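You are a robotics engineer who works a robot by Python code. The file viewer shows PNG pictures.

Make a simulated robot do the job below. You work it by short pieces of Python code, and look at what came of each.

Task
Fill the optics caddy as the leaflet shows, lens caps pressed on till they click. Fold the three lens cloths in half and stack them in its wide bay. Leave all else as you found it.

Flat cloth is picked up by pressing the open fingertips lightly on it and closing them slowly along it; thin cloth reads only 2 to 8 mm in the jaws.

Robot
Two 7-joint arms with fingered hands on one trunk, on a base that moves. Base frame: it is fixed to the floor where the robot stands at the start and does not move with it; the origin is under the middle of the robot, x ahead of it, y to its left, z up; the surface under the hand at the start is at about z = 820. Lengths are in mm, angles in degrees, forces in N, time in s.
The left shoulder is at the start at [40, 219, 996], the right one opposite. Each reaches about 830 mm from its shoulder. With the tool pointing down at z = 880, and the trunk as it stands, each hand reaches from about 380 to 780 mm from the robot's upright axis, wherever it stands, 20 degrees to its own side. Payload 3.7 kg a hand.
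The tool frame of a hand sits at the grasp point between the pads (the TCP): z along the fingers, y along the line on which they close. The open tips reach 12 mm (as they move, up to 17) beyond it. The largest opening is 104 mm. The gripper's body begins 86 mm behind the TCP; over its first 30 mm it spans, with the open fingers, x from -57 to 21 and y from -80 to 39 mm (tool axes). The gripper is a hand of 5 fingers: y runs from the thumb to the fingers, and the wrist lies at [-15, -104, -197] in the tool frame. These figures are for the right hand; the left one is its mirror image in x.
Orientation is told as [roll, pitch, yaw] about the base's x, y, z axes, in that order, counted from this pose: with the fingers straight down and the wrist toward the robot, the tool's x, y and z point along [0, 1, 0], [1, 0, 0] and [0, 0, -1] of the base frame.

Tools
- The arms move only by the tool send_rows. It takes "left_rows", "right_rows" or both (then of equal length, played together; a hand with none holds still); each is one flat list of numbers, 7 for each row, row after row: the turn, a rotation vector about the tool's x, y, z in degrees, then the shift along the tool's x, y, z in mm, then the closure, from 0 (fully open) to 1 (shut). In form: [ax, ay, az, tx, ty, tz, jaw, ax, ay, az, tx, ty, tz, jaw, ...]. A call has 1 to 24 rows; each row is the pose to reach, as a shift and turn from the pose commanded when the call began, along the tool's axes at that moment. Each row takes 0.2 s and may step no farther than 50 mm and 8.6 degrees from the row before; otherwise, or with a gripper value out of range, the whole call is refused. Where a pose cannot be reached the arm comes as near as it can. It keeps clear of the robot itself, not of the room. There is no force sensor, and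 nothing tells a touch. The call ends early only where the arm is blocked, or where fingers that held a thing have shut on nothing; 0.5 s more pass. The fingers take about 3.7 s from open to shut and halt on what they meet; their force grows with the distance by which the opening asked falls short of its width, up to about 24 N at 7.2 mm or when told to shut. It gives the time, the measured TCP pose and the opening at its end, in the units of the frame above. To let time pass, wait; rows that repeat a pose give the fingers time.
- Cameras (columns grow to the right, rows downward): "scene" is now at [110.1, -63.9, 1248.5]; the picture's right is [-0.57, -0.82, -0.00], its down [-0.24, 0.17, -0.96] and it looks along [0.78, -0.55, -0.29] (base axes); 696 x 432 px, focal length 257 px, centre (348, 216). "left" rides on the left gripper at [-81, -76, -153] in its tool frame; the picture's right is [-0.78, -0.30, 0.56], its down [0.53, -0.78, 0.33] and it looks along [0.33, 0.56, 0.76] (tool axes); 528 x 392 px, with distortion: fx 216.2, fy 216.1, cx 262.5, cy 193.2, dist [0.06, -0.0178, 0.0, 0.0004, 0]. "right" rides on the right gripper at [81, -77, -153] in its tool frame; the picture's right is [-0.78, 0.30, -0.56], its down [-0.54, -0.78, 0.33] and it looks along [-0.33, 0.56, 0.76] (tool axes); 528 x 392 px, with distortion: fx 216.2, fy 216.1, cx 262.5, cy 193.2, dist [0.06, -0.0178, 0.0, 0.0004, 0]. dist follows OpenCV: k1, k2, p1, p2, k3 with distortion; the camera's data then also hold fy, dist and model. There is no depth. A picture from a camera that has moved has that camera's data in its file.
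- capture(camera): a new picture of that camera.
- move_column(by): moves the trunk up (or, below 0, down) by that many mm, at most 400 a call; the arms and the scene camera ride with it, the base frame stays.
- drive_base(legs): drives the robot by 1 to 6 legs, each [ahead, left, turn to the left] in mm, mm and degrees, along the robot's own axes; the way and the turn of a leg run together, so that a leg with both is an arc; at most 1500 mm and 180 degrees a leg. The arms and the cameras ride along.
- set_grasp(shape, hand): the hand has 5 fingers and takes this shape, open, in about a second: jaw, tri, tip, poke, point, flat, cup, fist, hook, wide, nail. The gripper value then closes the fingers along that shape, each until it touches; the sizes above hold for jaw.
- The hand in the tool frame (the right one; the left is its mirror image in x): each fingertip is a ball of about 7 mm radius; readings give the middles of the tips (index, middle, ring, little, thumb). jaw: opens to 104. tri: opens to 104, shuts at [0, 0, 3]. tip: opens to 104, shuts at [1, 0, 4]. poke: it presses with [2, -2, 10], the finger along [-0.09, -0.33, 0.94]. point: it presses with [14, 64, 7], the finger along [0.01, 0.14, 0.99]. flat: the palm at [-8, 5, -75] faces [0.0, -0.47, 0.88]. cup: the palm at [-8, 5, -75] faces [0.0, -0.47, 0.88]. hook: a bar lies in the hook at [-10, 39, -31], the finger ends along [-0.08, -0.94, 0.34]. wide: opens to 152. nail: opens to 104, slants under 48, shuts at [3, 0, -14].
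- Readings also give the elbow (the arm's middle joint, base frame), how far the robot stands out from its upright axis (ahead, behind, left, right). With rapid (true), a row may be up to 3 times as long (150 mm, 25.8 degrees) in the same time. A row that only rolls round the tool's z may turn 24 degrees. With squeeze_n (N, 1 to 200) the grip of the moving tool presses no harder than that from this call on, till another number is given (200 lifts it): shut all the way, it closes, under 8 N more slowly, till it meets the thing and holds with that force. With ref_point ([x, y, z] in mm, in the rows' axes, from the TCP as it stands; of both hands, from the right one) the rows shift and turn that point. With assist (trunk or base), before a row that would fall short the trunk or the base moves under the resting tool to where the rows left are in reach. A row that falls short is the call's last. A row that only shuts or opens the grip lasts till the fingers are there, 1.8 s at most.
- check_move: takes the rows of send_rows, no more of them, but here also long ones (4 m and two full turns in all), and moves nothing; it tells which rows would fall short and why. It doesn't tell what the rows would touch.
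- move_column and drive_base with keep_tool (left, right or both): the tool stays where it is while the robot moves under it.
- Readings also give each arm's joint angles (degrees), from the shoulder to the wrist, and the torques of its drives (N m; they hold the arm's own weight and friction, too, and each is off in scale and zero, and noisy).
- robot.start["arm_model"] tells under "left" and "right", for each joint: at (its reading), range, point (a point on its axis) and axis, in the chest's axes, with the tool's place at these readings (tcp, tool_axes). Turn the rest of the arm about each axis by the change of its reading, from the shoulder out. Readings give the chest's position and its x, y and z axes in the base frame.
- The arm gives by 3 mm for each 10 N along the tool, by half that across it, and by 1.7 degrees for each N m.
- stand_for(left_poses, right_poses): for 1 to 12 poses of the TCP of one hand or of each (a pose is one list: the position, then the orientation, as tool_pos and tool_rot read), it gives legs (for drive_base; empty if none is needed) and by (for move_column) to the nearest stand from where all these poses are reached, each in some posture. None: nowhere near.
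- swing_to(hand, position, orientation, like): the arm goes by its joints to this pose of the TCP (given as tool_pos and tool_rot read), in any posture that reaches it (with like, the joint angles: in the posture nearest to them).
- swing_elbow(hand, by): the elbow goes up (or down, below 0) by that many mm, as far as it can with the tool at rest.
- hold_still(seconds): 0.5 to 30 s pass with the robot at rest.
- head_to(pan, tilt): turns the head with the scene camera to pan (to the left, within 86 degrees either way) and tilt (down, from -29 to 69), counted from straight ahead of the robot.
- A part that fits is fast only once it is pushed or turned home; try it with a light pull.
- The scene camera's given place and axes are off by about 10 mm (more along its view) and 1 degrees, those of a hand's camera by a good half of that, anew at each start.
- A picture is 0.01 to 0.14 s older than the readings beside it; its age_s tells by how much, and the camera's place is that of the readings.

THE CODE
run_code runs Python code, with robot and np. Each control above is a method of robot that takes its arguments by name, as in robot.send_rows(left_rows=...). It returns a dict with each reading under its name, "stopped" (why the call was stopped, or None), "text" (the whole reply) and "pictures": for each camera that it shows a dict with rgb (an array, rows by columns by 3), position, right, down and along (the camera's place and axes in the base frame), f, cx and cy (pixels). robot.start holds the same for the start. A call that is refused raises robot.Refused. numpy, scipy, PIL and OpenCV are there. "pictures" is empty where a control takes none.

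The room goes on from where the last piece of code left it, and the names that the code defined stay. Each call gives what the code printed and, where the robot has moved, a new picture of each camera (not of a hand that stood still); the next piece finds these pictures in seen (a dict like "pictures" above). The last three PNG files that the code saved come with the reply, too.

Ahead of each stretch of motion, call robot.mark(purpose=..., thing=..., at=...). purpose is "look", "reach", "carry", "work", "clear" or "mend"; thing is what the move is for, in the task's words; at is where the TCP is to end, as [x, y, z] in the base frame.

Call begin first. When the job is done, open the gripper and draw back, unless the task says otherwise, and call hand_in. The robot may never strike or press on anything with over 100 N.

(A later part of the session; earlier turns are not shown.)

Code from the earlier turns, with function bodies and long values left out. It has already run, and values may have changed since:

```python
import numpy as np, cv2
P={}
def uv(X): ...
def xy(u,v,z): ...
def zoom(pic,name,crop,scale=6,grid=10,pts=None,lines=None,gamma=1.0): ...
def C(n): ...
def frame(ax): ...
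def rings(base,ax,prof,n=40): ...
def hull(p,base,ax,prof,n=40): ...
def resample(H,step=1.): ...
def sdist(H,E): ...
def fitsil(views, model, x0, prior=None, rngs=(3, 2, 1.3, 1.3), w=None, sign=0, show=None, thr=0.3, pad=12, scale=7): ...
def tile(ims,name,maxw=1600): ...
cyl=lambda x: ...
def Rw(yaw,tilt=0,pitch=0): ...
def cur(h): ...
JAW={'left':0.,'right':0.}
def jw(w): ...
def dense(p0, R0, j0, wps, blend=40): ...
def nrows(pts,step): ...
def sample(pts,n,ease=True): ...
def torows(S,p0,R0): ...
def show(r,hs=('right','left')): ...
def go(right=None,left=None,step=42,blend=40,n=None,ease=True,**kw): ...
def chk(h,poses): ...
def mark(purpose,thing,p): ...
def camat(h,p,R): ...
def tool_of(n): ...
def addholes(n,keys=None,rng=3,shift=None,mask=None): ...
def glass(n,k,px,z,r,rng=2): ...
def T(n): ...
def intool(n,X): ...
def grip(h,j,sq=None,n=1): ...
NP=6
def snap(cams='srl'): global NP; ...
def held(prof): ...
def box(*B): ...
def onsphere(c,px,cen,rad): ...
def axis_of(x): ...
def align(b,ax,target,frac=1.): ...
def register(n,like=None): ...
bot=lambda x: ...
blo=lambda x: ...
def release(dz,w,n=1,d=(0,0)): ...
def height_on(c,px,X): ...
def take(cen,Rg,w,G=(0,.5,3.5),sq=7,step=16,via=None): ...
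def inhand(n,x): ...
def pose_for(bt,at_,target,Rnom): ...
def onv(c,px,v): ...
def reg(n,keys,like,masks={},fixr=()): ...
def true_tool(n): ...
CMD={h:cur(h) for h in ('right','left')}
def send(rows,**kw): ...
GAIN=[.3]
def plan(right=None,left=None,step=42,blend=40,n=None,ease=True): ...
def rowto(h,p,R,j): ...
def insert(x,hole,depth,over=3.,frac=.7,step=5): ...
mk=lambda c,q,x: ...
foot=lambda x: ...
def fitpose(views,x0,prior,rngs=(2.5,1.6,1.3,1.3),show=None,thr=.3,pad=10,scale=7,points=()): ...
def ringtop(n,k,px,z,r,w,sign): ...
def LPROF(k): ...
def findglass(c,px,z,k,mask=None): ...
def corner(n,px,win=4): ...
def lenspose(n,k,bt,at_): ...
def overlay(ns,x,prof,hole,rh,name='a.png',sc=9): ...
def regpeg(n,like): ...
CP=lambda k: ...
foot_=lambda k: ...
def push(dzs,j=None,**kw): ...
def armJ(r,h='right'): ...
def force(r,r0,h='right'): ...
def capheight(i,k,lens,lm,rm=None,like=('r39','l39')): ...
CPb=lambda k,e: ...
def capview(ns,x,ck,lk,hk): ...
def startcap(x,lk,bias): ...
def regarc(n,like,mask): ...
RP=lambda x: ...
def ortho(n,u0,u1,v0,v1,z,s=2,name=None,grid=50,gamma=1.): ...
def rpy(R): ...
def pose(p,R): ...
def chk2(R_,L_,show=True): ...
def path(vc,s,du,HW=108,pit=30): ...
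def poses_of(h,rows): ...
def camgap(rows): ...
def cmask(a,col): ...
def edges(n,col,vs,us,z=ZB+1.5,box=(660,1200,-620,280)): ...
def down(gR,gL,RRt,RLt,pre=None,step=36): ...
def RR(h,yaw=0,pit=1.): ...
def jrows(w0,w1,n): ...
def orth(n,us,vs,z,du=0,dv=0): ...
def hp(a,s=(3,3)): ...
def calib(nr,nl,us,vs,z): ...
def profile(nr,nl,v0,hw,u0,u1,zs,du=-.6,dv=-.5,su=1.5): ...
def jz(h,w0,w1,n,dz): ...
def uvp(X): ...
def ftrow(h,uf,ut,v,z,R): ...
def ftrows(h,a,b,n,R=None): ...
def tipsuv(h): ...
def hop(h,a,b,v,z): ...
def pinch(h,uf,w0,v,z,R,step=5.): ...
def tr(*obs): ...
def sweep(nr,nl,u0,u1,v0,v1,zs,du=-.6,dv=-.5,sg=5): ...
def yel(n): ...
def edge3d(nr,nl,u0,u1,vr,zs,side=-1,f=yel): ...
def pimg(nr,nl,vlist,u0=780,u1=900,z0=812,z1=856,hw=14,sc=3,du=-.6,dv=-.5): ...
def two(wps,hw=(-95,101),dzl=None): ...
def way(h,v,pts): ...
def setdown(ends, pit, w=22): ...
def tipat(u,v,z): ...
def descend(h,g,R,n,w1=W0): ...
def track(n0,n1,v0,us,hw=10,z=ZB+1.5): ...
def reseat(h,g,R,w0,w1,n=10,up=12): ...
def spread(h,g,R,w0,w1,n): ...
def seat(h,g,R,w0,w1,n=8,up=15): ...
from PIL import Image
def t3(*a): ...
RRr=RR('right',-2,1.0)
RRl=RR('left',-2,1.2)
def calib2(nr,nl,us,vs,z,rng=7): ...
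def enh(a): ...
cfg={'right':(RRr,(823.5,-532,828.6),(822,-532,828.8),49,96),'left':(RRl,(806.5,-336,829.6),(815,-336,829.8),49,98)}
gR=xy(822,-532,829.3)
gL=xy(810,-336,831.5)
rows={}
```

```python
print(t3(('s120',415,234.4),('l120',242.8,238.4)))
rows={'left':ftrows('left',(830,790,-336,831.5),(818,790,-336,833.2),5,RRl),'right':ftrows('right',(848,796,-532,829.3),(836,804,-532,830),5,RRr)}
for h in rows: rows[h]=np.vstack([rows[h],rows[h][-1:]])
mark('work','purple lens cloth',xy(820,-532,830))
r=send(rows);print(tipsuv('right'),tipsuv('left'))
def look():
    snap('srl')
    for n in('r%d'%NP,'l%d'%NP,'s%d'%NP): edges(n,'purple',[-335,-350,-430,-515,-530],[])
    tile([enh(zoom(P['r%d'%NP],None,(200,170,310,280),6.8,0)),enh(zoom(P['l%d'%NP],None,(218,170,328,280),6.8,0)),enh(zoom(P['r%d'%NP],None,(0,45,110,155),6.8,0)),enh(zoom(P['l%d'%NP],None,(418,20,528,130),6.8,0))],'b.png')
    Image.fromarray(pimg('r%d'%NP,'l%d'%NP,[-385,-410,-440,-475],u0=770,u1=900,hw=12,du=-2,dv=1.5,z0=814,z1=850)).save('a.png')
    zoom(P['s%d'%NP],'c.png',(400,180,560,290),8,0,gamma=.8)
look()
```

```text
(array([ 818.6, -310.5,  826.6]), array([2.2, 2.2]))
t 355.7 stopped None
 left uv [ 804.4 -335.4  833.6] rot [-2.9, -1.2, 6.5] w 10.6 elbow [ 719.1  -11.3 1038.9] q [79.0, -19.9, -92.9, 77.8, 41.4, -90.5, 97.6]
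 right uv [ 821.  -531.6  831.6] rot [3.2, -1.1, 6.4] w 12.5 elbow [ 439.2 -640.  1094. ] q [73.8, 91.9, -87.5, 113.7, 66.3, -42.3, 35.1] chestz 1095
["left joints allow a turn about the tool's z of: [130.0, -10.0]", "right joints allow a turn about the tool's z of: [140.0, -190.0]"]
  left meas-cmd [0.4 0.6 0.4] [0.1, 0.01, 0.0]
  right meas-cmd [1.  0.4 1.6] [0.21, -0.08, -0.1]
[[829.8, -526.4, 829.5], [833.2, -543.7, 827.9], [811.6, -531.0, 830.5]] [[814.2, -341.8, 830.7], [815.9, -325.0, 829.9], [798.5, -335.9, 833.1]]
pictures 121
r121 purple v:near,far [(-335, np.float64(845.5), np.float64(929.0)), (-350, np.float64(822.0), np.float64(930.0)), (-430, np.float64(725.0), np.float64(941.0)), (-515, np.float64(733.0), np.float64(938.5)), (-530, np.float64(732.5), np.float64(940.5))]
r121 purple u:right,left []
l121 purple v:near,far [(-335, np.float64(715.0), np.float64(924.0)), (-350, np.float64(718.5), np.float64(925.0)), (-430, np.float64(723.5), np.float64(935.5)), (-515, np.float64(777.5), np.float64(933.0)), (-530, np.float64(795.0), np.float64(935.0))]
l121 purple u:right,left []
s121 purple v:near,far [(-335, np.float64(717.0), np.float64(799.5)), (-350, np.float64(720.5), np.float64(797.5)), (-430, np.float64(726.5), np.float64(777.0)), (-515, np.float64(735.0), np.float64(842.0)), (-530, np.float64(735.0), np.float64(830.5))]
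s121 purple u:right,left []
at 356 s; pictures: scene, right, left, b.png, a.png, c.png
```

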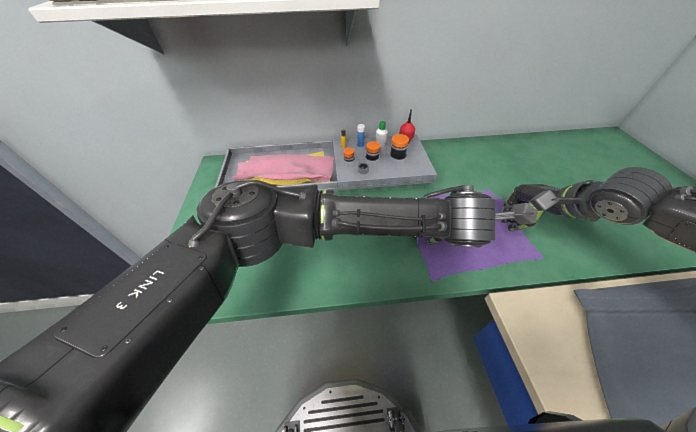

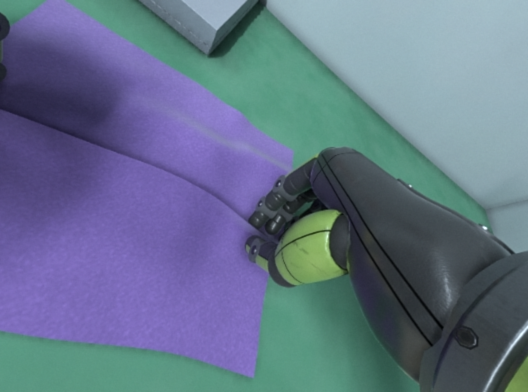

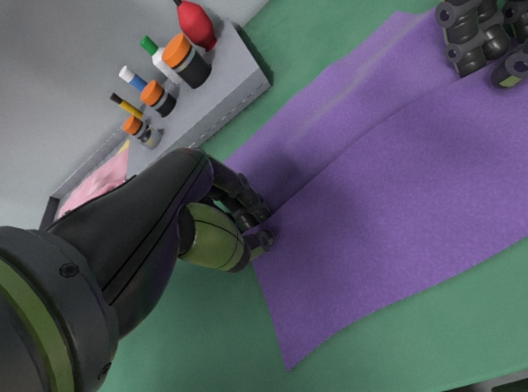

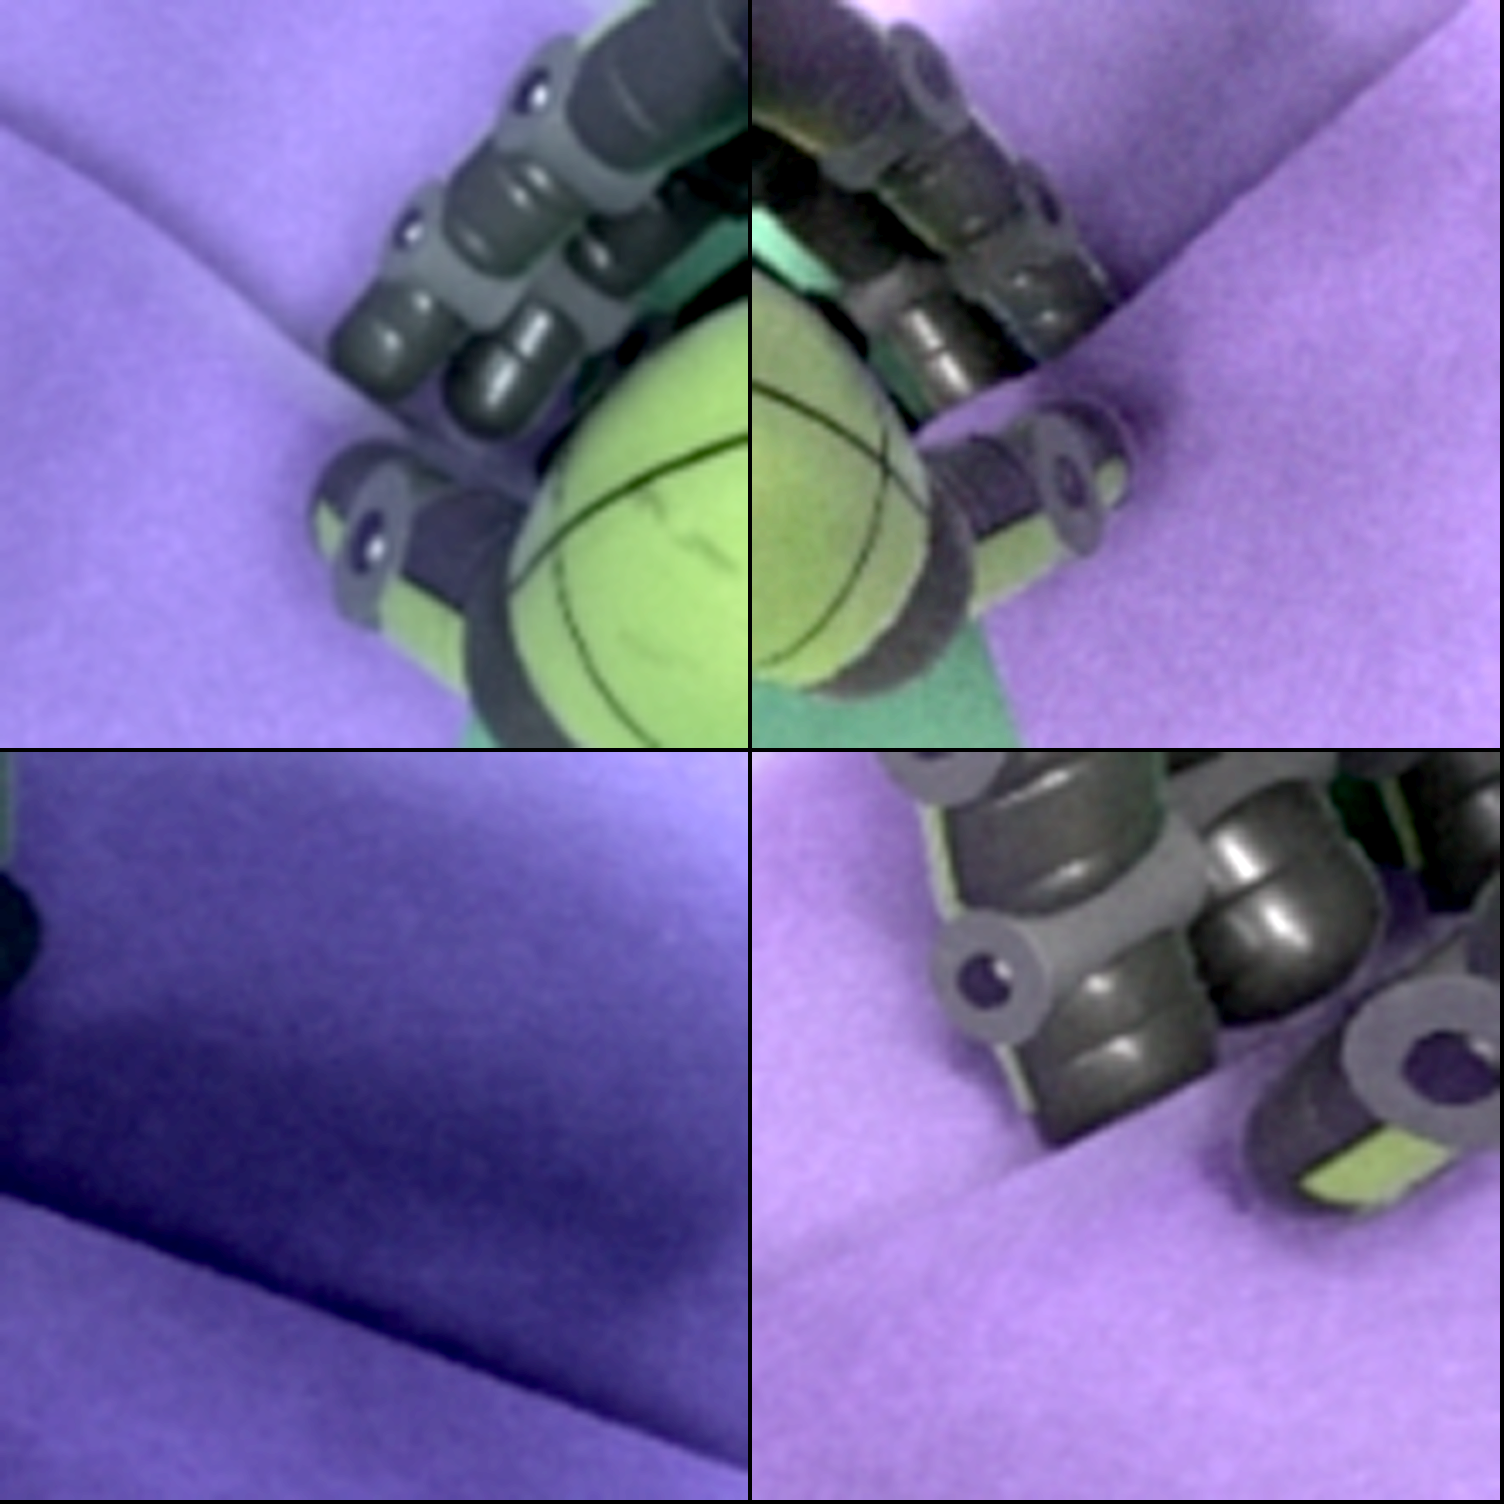

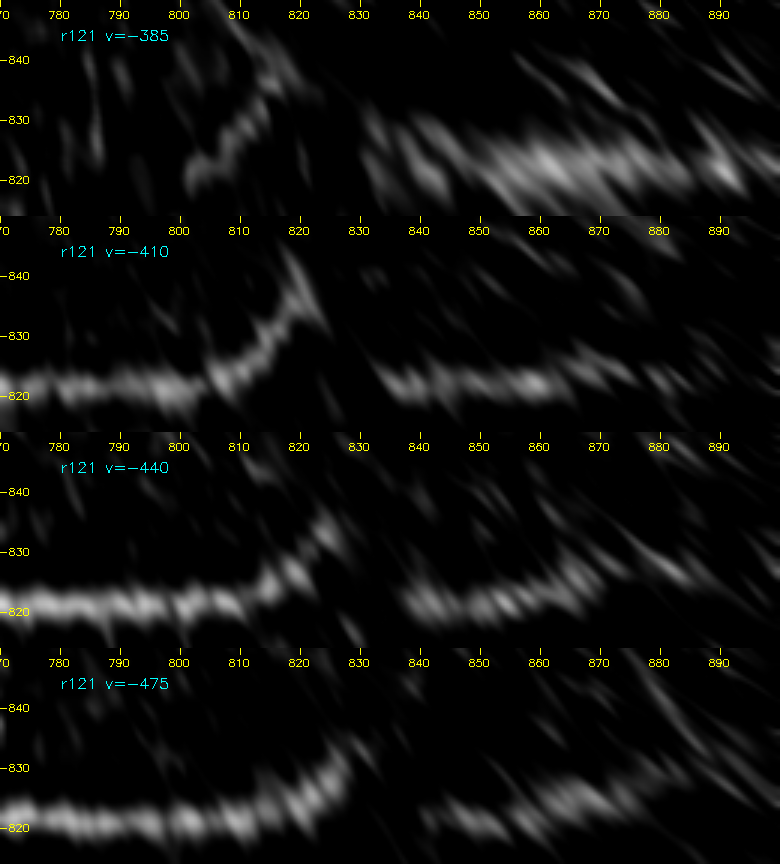

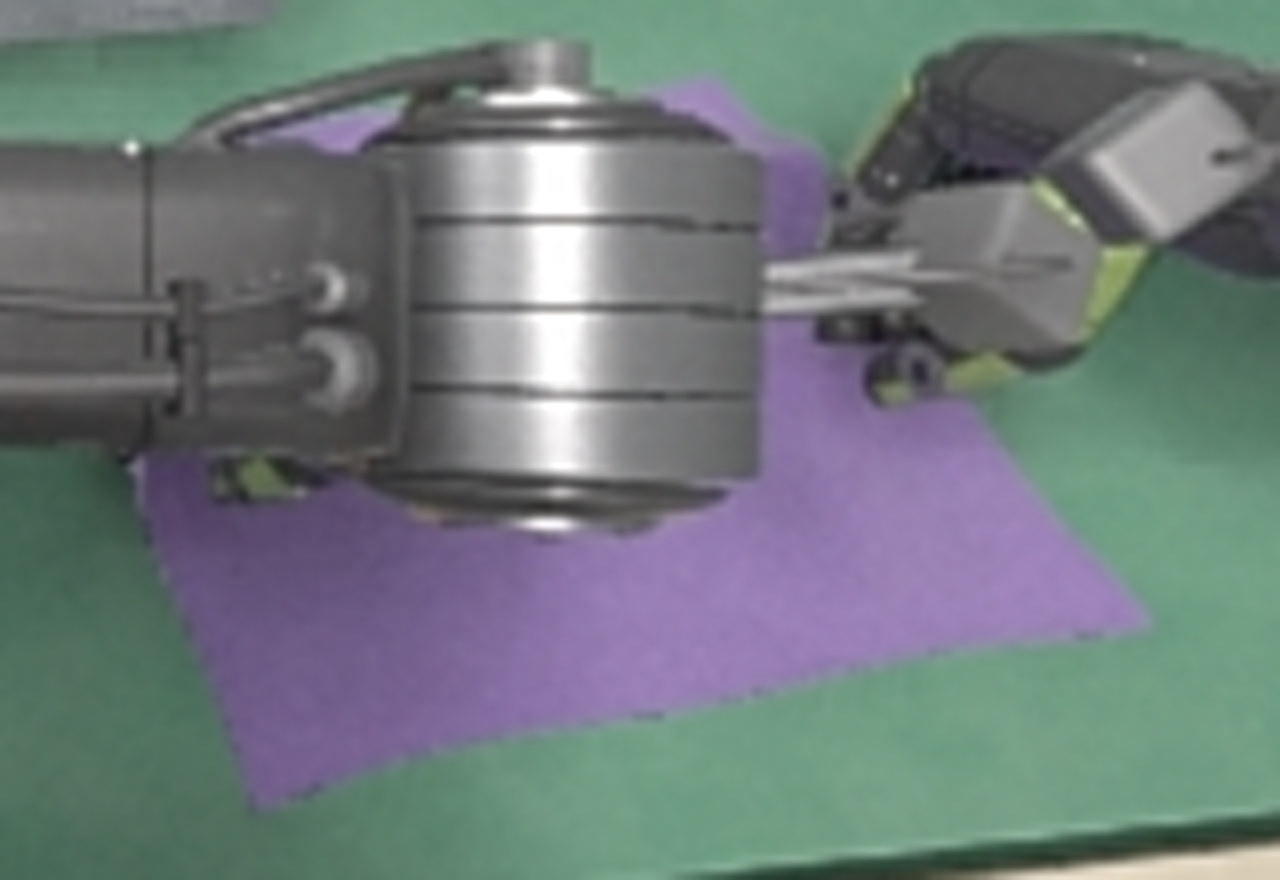

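```python
sh=np.array([[0,0,0,0,0,0,jw(7)],[0,0,0,0,0,0,1.],[0,0,0,0,0,0,1.]])
r=send({'right':sh.copy(),'left':sh.copy()},squeeze_n=14);print(tipsuv('right'),tipsuv('left'))
look()
```

```text
t 357.6 stopped None
 right uv [ 821.2 -532.2  832. ] rot [3.1, -1.2, 6.4] w 7.6 elbow [ 439.2 -640.  1094. ] q [73.9, 92.0, -87.5, 113.8, 66.1, -42.4, 35.1]
 left uv [ 804.4 -335.6  833.4] rot [-2.9, -1.2, 6.5] w 9.2 elbow [ 719.1  -11.3 1038.9] q [79.0, -19.8, -92.9, 77.9, 41.4, -90.5, 97.6] chestz 1095
["left joints allow a turn about the tool's z of: [130.0, -10.0]", "right joints allow a turn about the tool's z of: [140.0, -190.0]"]
  right meas-cmd [ 1.2 -0.2  2. ] [0.12, -0.19, -0.1]
  left meas-cmd [0.4 0.4 0.2] [0.1, 0.01, 0.0]
[[829.3, -526.8, 830.2], [831.8, -542.1, 828.6], [816.2, -531.2, 830.3]] [[814.0, -342.1, 830.9], [815.3, -324.9, 831.1], [799.9, -336.3, 832.6]]
pictures 122
r122 purple v:near,far [(-335, np.float64(844.5), np.float64(928.0)), (-350, np.float64(822.5), np.float64(929.0)), (-430, np.float64(725.0), np.float64(940.5)), (-515, np.float64(732.5), np.float64(938.5)), (-530, np.float64(732.0), np.float64(940.5))]
r122 purple u:right,left []
l122 purple v:near,far [(-335, np.float64(716.0), np.float64(923.0)), (-350, np.float64(719.0), np.float64(924.0)), (-430, np.float64(723.5), np.float64(935.0)), (-515, np.float64(777.5), np.float64(933.5)), (-530, np.float64(795.0), np.float64(935.0))]
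l122 purple u:right,left []
s122 purple v:near,far [(-335, np.float64(718.0), np.float64(814.0)), (-350, np.float64(721.5), np.float64(799.0)), (-430, np.float64(726.5), np.float64(777.5)), (-515, np.float64(735.0), np.float64(842.0)), (-530, np.float64(734.5), np.float64(838.0))]
s122 purple u:right,left []
at 358 s; pictures: scene, right, b.png, a.png, c.png
```

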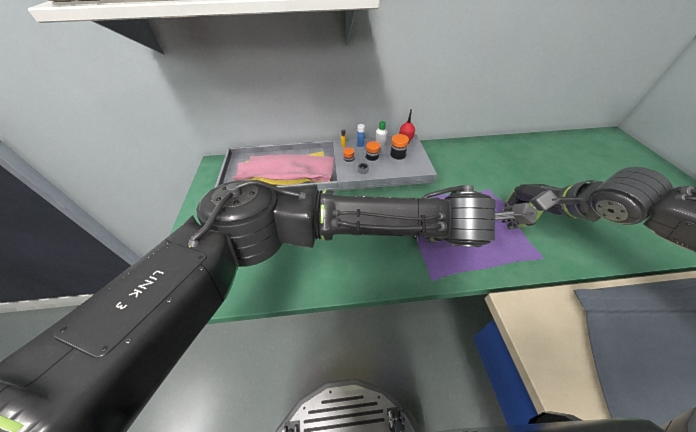

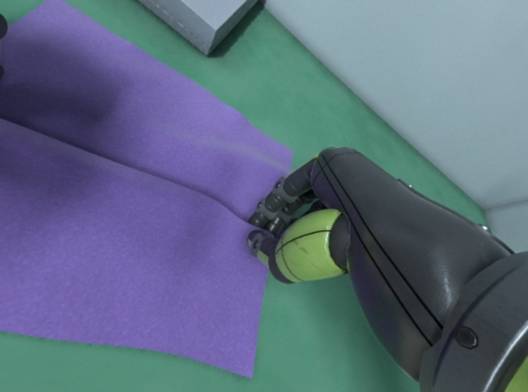

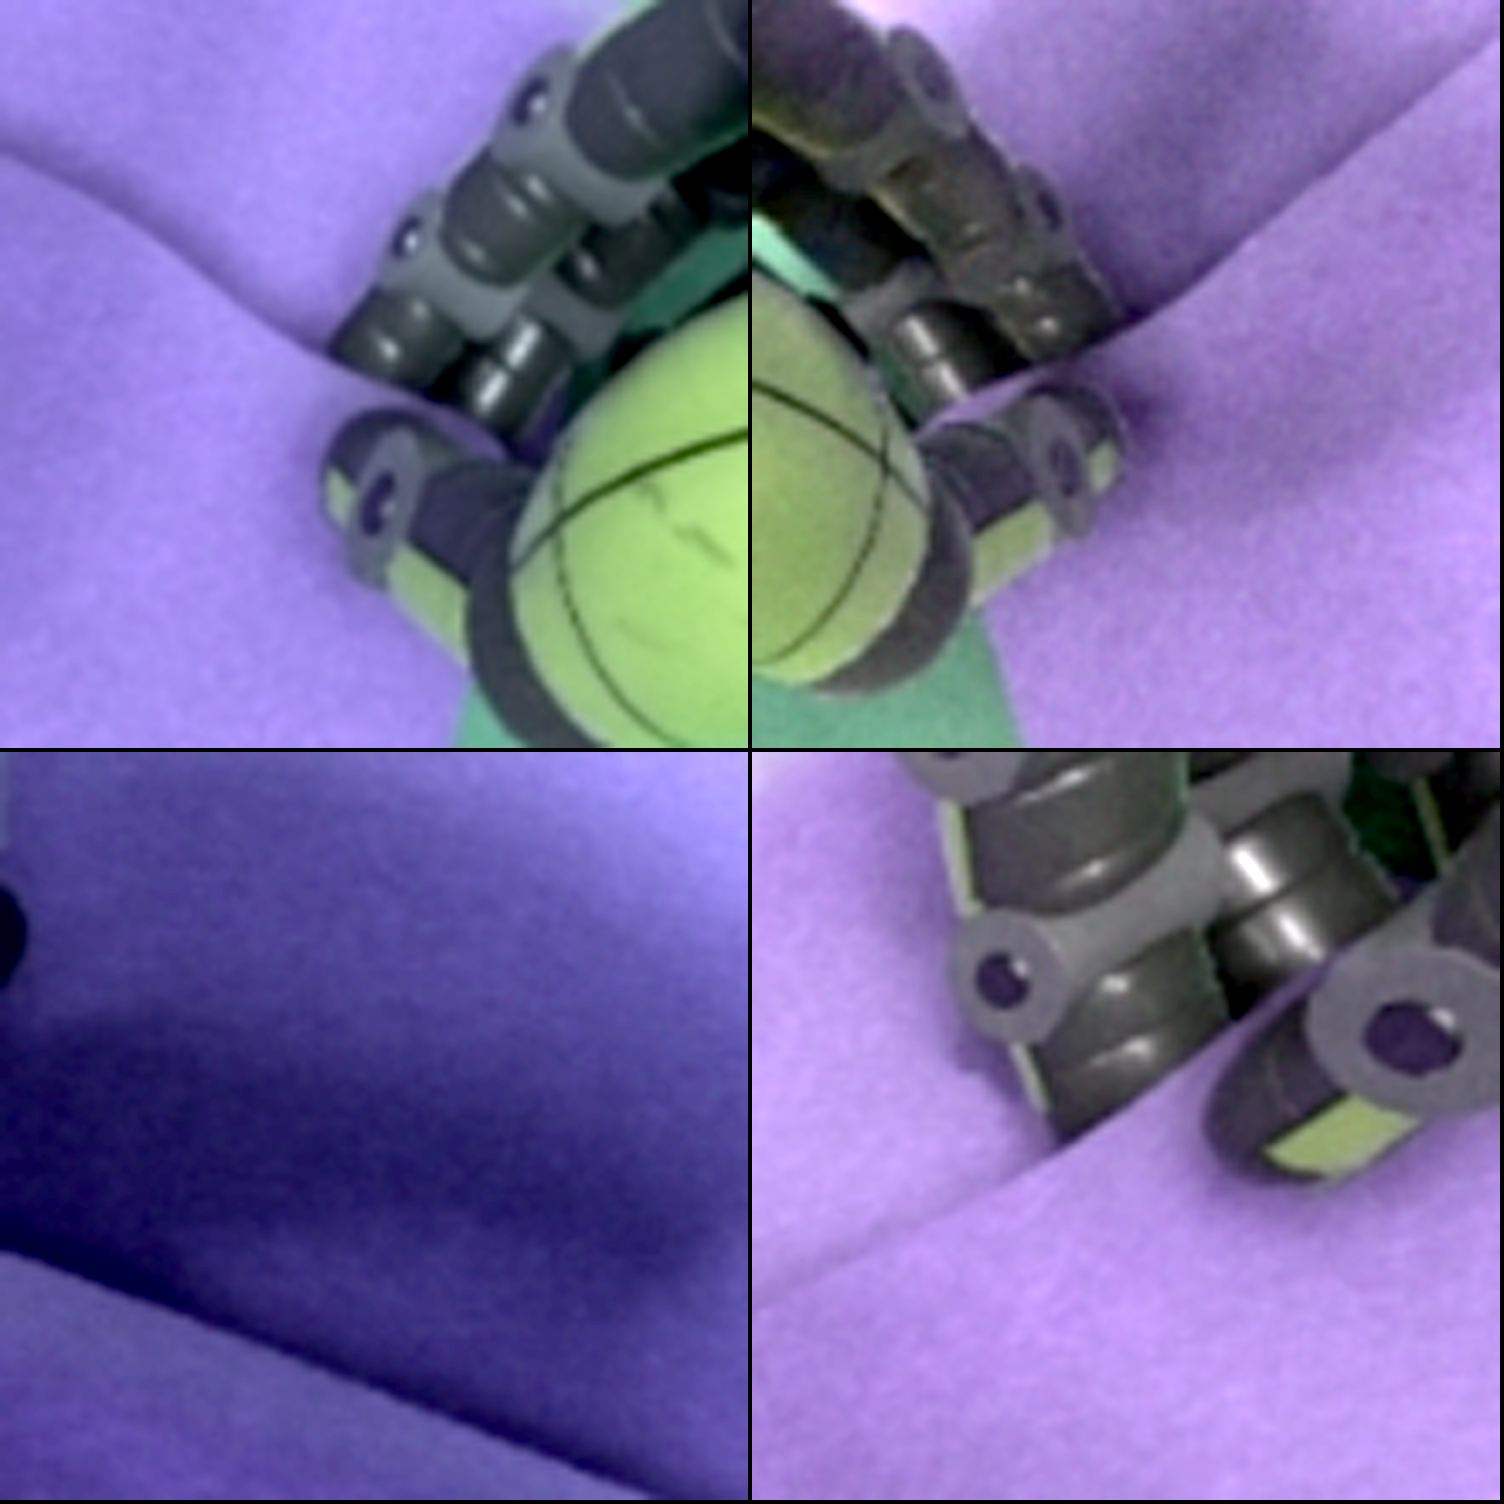

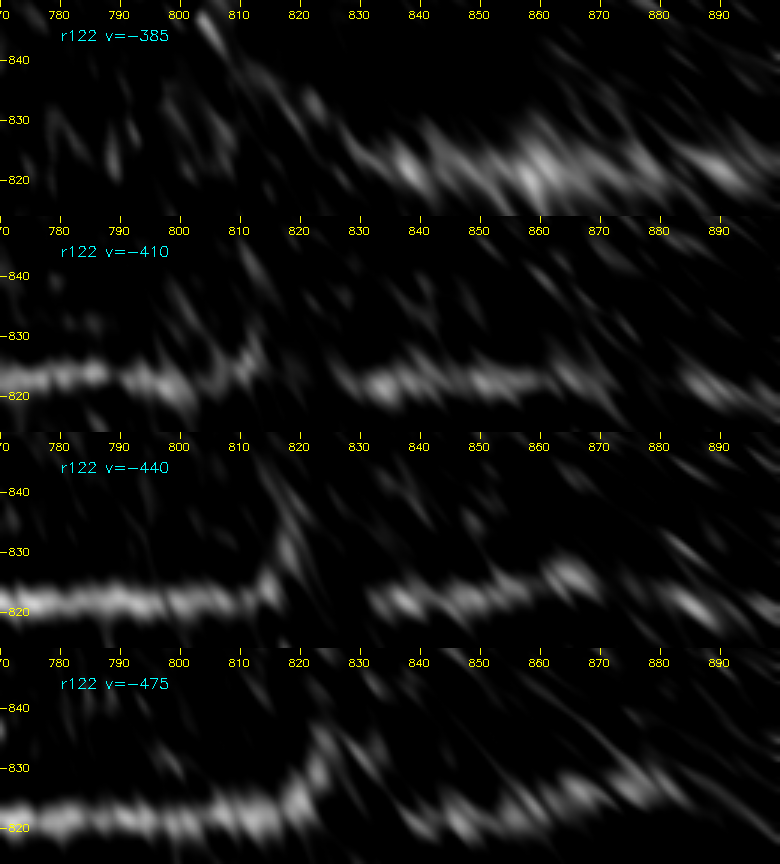

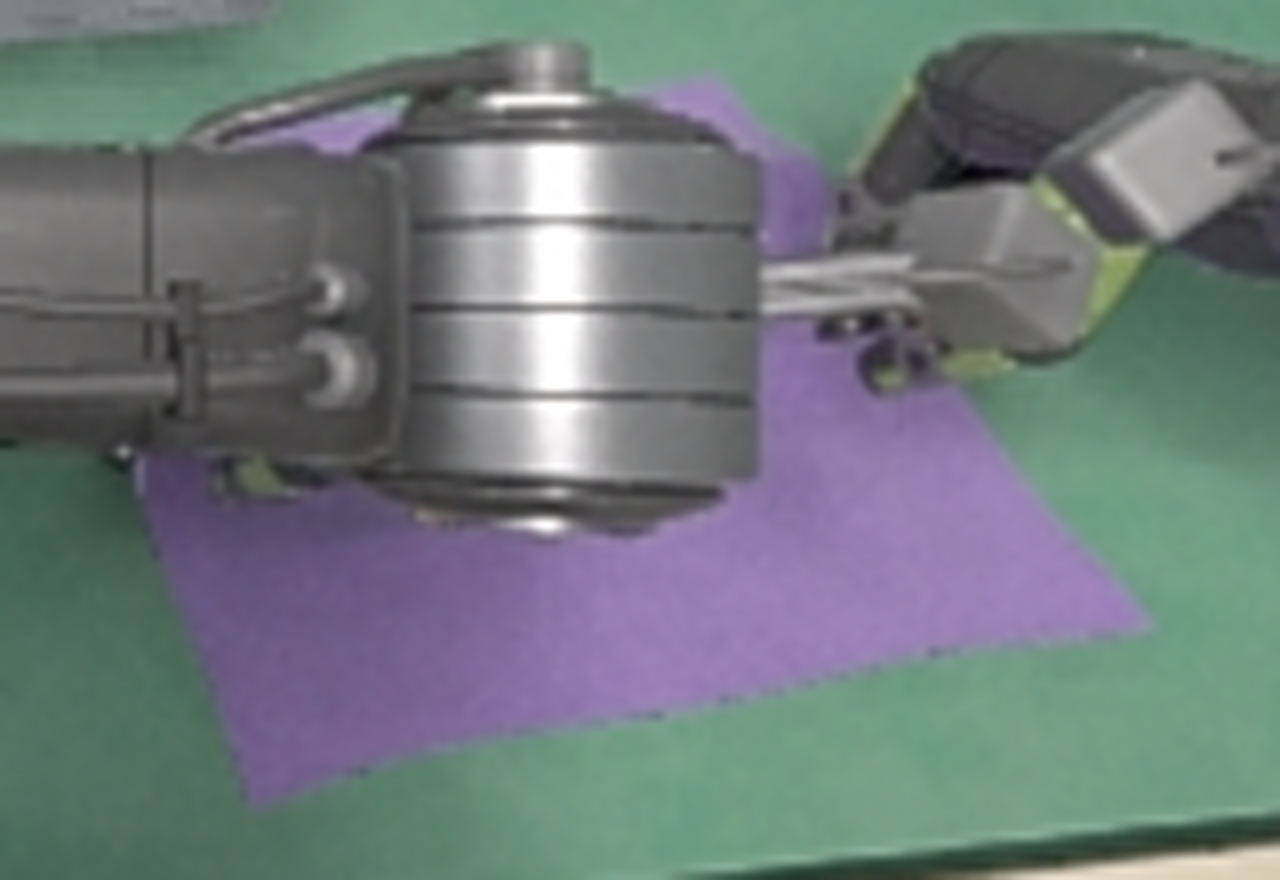

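```python
GAIN[0]=.3
rows={}
for h,R,e in(('right',RRr,(817,-530.5,935)),('left',RRl,(810,-335.5,936))):
    p=CMD[h][0];q=xy(*e);ts=np.cumsum([4,5,6,8,10,12,14,14,13,10,7]);ts=ts/ts[-1]
    rows[h]=np.array([rowto(h,p+(q-p)*t,R,1.) for t in ts])
print(camgap(rows))
mark('carry','purple lens cloth',xy(817,-530.5,935))
r=send(rows);print(tipsuv('right'),tipsuv('left'))
snap('srl')
tile([zoom(P['r%d'%NP],None,(0,40,380,392),2,20,gamma=.8),zoom(P['l%d'%NP],None,(148,40,528,392),2,20,gamma=.8)],'a.png')
zoom(P['s%d'%NP],'c.png',(400,160,580,290),7,10,gamma=.8)
```

```text
[55, 54, 54, 54, 53, 53, 52, 52, 51, 51, 51]
t 360.3 stopped None
 right uv [ 816.7 -530.1  934.6] rot [3.2, -0.8, 6.3] w 2.6 elbow [ 429.9 -639.5 1101. ] q [86.5, 93.6, -80.1, 115.8, 78.8, -60.3, 28.4]
 left uv [ 810.  -335.1  935.3] rot [-2.8, -1.2, 6.4] w 7.6 elbow [ 724.2  -11.3 1118.9] q [94.0, -19.7, -87.4, 78.3, 55.1, -93.1, 95.5] chestz 1098
["left joints allow a turn about the tool's z of: [130.0, -10.0]", "right joints allow a turn about the tool's z of: [150.0, -180.0]"]
  right meas-cmd [-0.3  0.4 -0.4] [0.18, 0.22, -0.2]
  left meas-cmd [-0.   0.4 -0.7] [0.2, 0.02, -0.1]
[[825.7, -523.9, 931.3], [826.0, -541.3, 930.1], [810.3, -528.8, 932.8]] [[819.0, -340.3, 932.4], [820.1, -324.5, 932.6], [805.5, -335.8, 934.5]]
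pictures 123
at 360 s; pictures: scene, right, left, a.png, c.png
```

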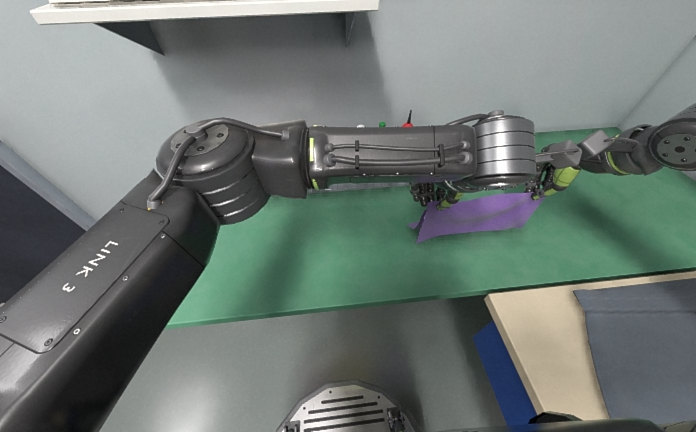

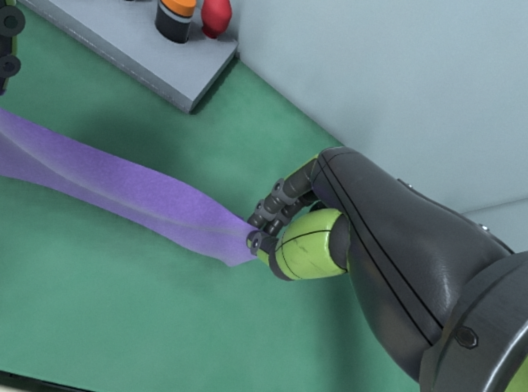

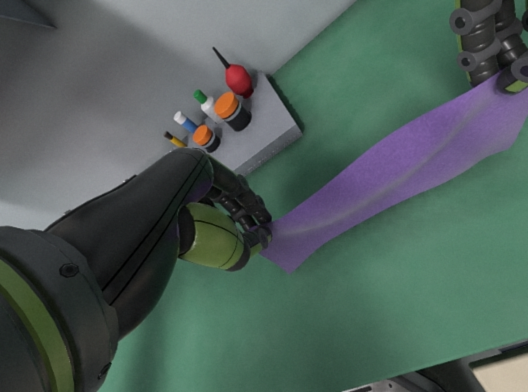

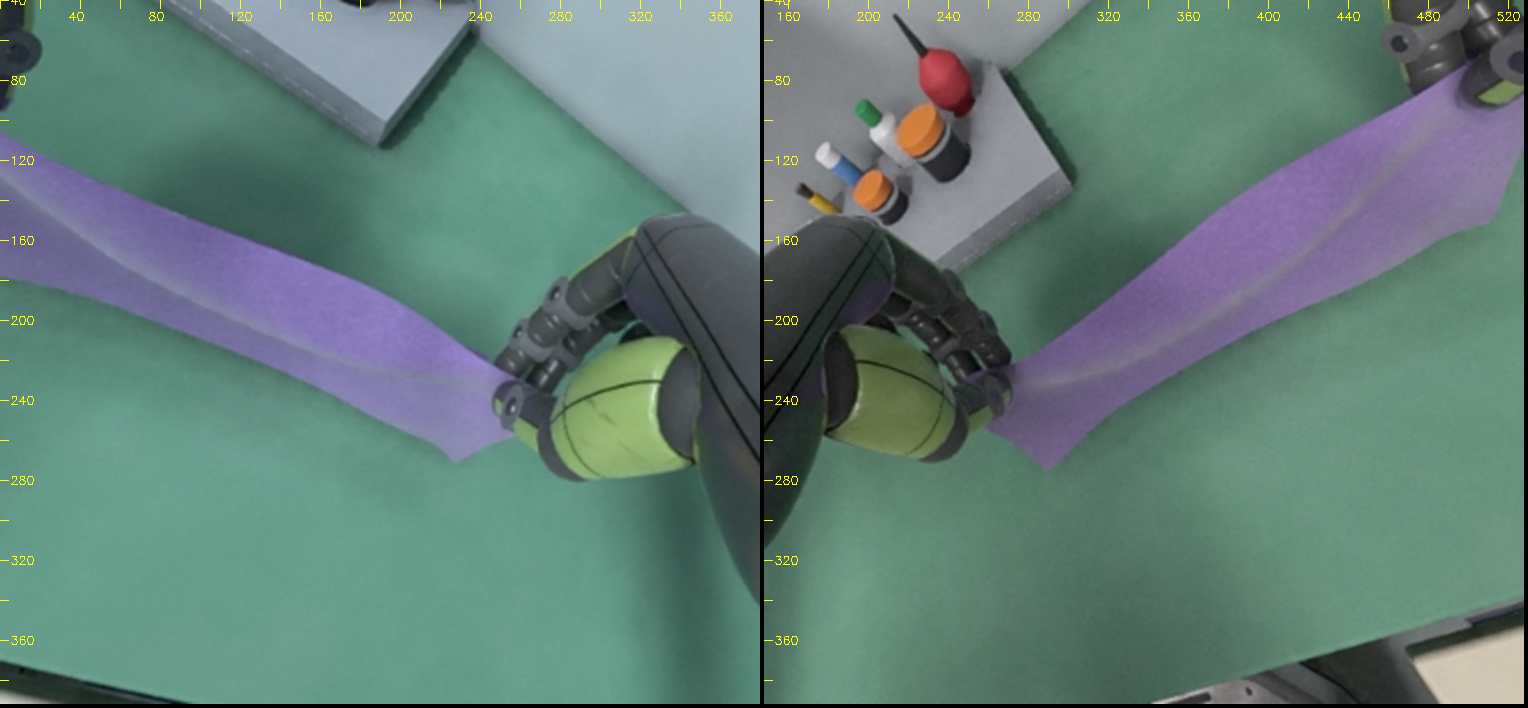

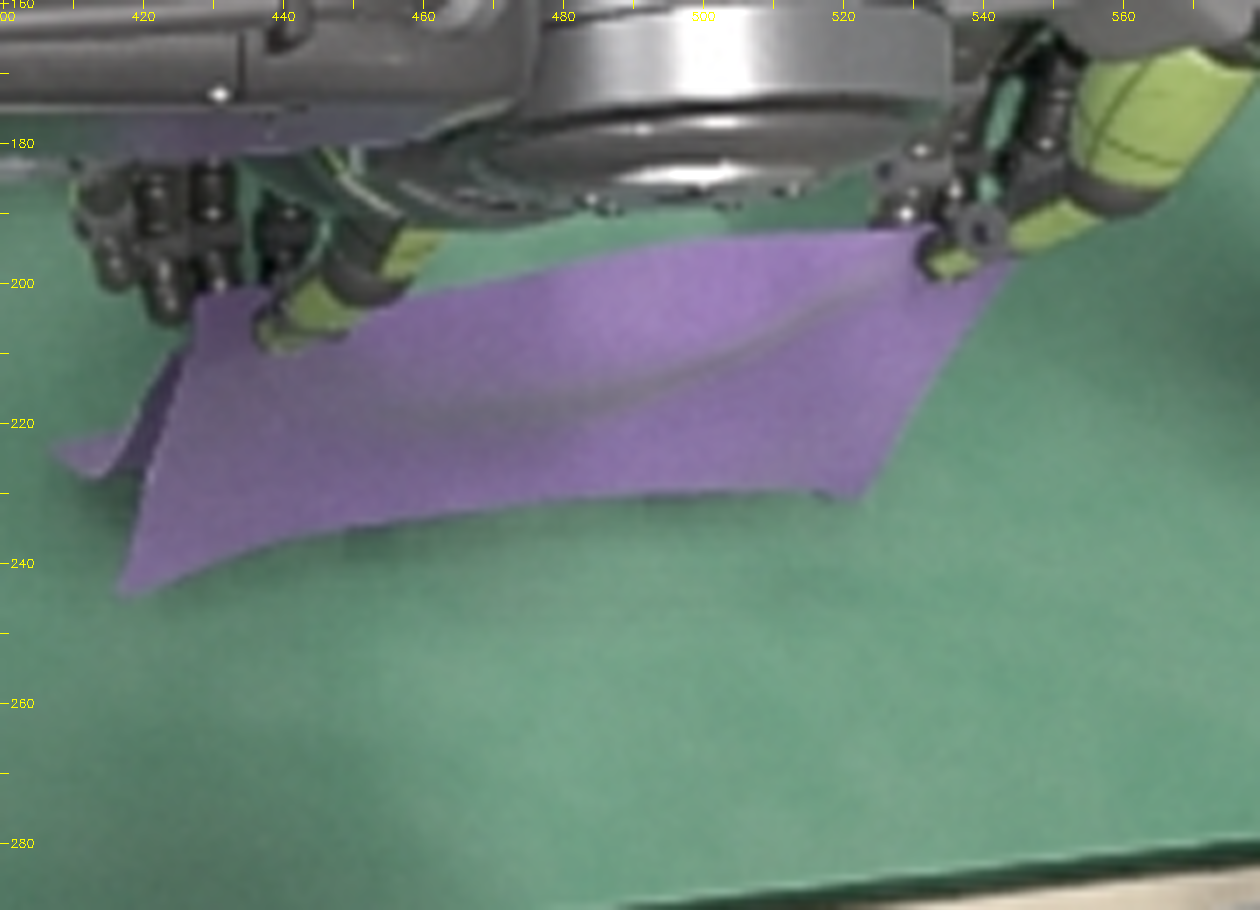

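```python
WR,WL=two([(818,-415,975,3),(840,-250,995,10),(890,-40,1003,18),(990,-6,1006,28),(1100,-6,1000,35),(1150,-6,985,35)],hw=(-97,97))
rows=plan(WR,WL,step=32,blend=70)
if len(rows['right'])>24: rows=plan(WR,WL,n=24,blend=70)
print(len(rows['right']),camgap(rows))
A=poses_of('right',rows['right']);B=poses_of('left',rows['left'])
for a,b in zip(A,B): print(uv(a[0]),uv(b[0]),round(float(np.linalg.norm(a[0]-b[0]))))
print(robot.check_move(right_rows=rows['right'].ravel().tolist(),left_rows=rows['left'].ravel().tolist())['text'][:600])
```

```text
24 [50, 49, 49, 49, 49, 49, 49, 49, 49, 49, 49, 49, 49, 49, 48, 48, 48, 48, 48, 48, 48, 48, 48, 48]
[ 817.4 -523.1  949.8] [ 813.1 -328.3  950.6] 195
[ 819.2 -504.6  969.6] [ 818.2 -309.8  970. ] 195
[ 822.5 -478.6  979. ] [ 822.6 -283.7  979.1] 195
[ 826.5 -448.5  982.7] [ 826.6 -253.6  982.8] 195
[ 830.5 -418.3  986.4] [ 830.6 -223.5  986.4] 195
[ 834.5 -388.2  990. ] [ 834.6 -193.4  990.1] 195
[ 838.9 -358.1  993.3] [ 839.1 -163.4  993.4] 195
[ 844.7 -328.2  995.6] [ 844.8 -133.6  995.6] 195
[ 851.5 -298.6  996.8] [ 851.7 -104.   996.9] 195
[ 858.6 -268.9  998. ] [858.7 -74.3 998. ] 195
[ 865.7 -239.2  999.1] [865.8 -44.7 999.1] 195
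[ 872.7 -209.6 1000.2] [ 872.8  -15.1 1000.3] 194
[ 879.8 -179.9 1001.4] [ 879.9   14.5 1001.4] 194
[ 889.3 -152.5 1002.5] [ 889.4   41.9 1002.5] 194
[ 907.8 -133.1 1003.5] [ 908.1   61.  1003.5] 194
[ 935.1 -121.7 1004.4] [ 935.4   72.4 1004.4] 194
[ 964.2 -111.9 1005.2] [ 964.4   82.1 1005.2] 194
[ 993.7 -105.4 1005.2] [ 993.9   88.7 1005.2] 194
[1023.9 -103.  1004.2] [1024.1   91.  1004.1] 194
[1054.4 -103.  1002.5] [1054.5   91.  1002.5] 194
[1084.8 -103.  1000.1] [1084.9   91.  1000.1] 194
[1114.7 -103.   994.9] [1114.7   91.   994.9] 194
[1138.3 -103.   988.5] [1138.3   91.   988.5] 194
[1150. -103.  985.] [1150.   91.  985.] 194
every row is in reach
left fingertips at the last pose, as now bent (base frame): [[1135.0, 256.0, 987.0], [1131.0, 273.0, 986.0], [1124.0, 288.0, 985.0], [1117.0, 303.0, 996.0], [1122.0, 259.0, 982.0]]
right fingertips at the last pose, as now bent (base frame): [[1161.0, 75.0, 986.0], [1165.0, 59.0, 985.0], [1161.0, 42.0, 984.0], [1158.0, 25.0, 995.0], [1149.0, 69.0, 979.0]]
at 363 s; pictures: scene, left
```

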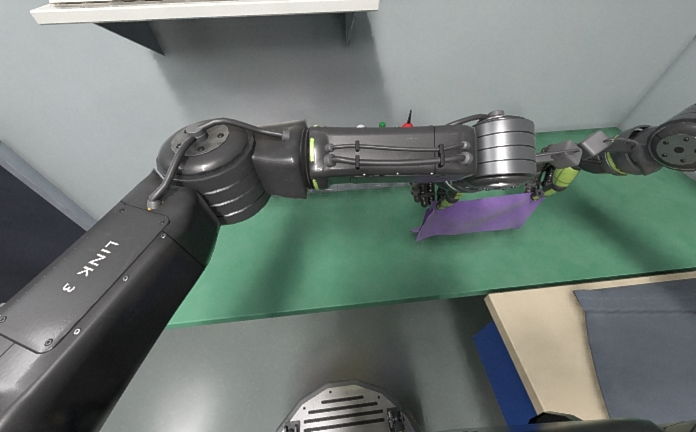

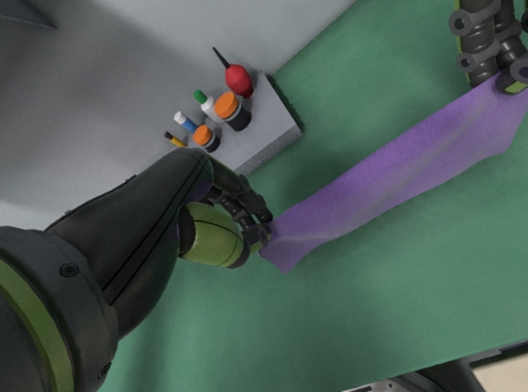

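```python
snap('srl')
tile([enh(zoom(P[n],None,c,6.8,0)) for n,c in(('r123',(200,180,310,290)),('r124',(200,180,310,290)),('l123',(218,180,328,290)),('l124',(218,180,328,290)))],'b.png')
zoom(P['s%d'%NP],'c.png',(400,160,580,290),7,10,gamma=.8)
print([k for k in P['l124'].keys()])
```

```text
pictures 124
['position', 'right', 'down', 'along', 'f', 'cx', 'cy', 'fy', 'dist', 'model', 'age_s', 'rgb']
at 364 s; pictures: b.png, c.png
```

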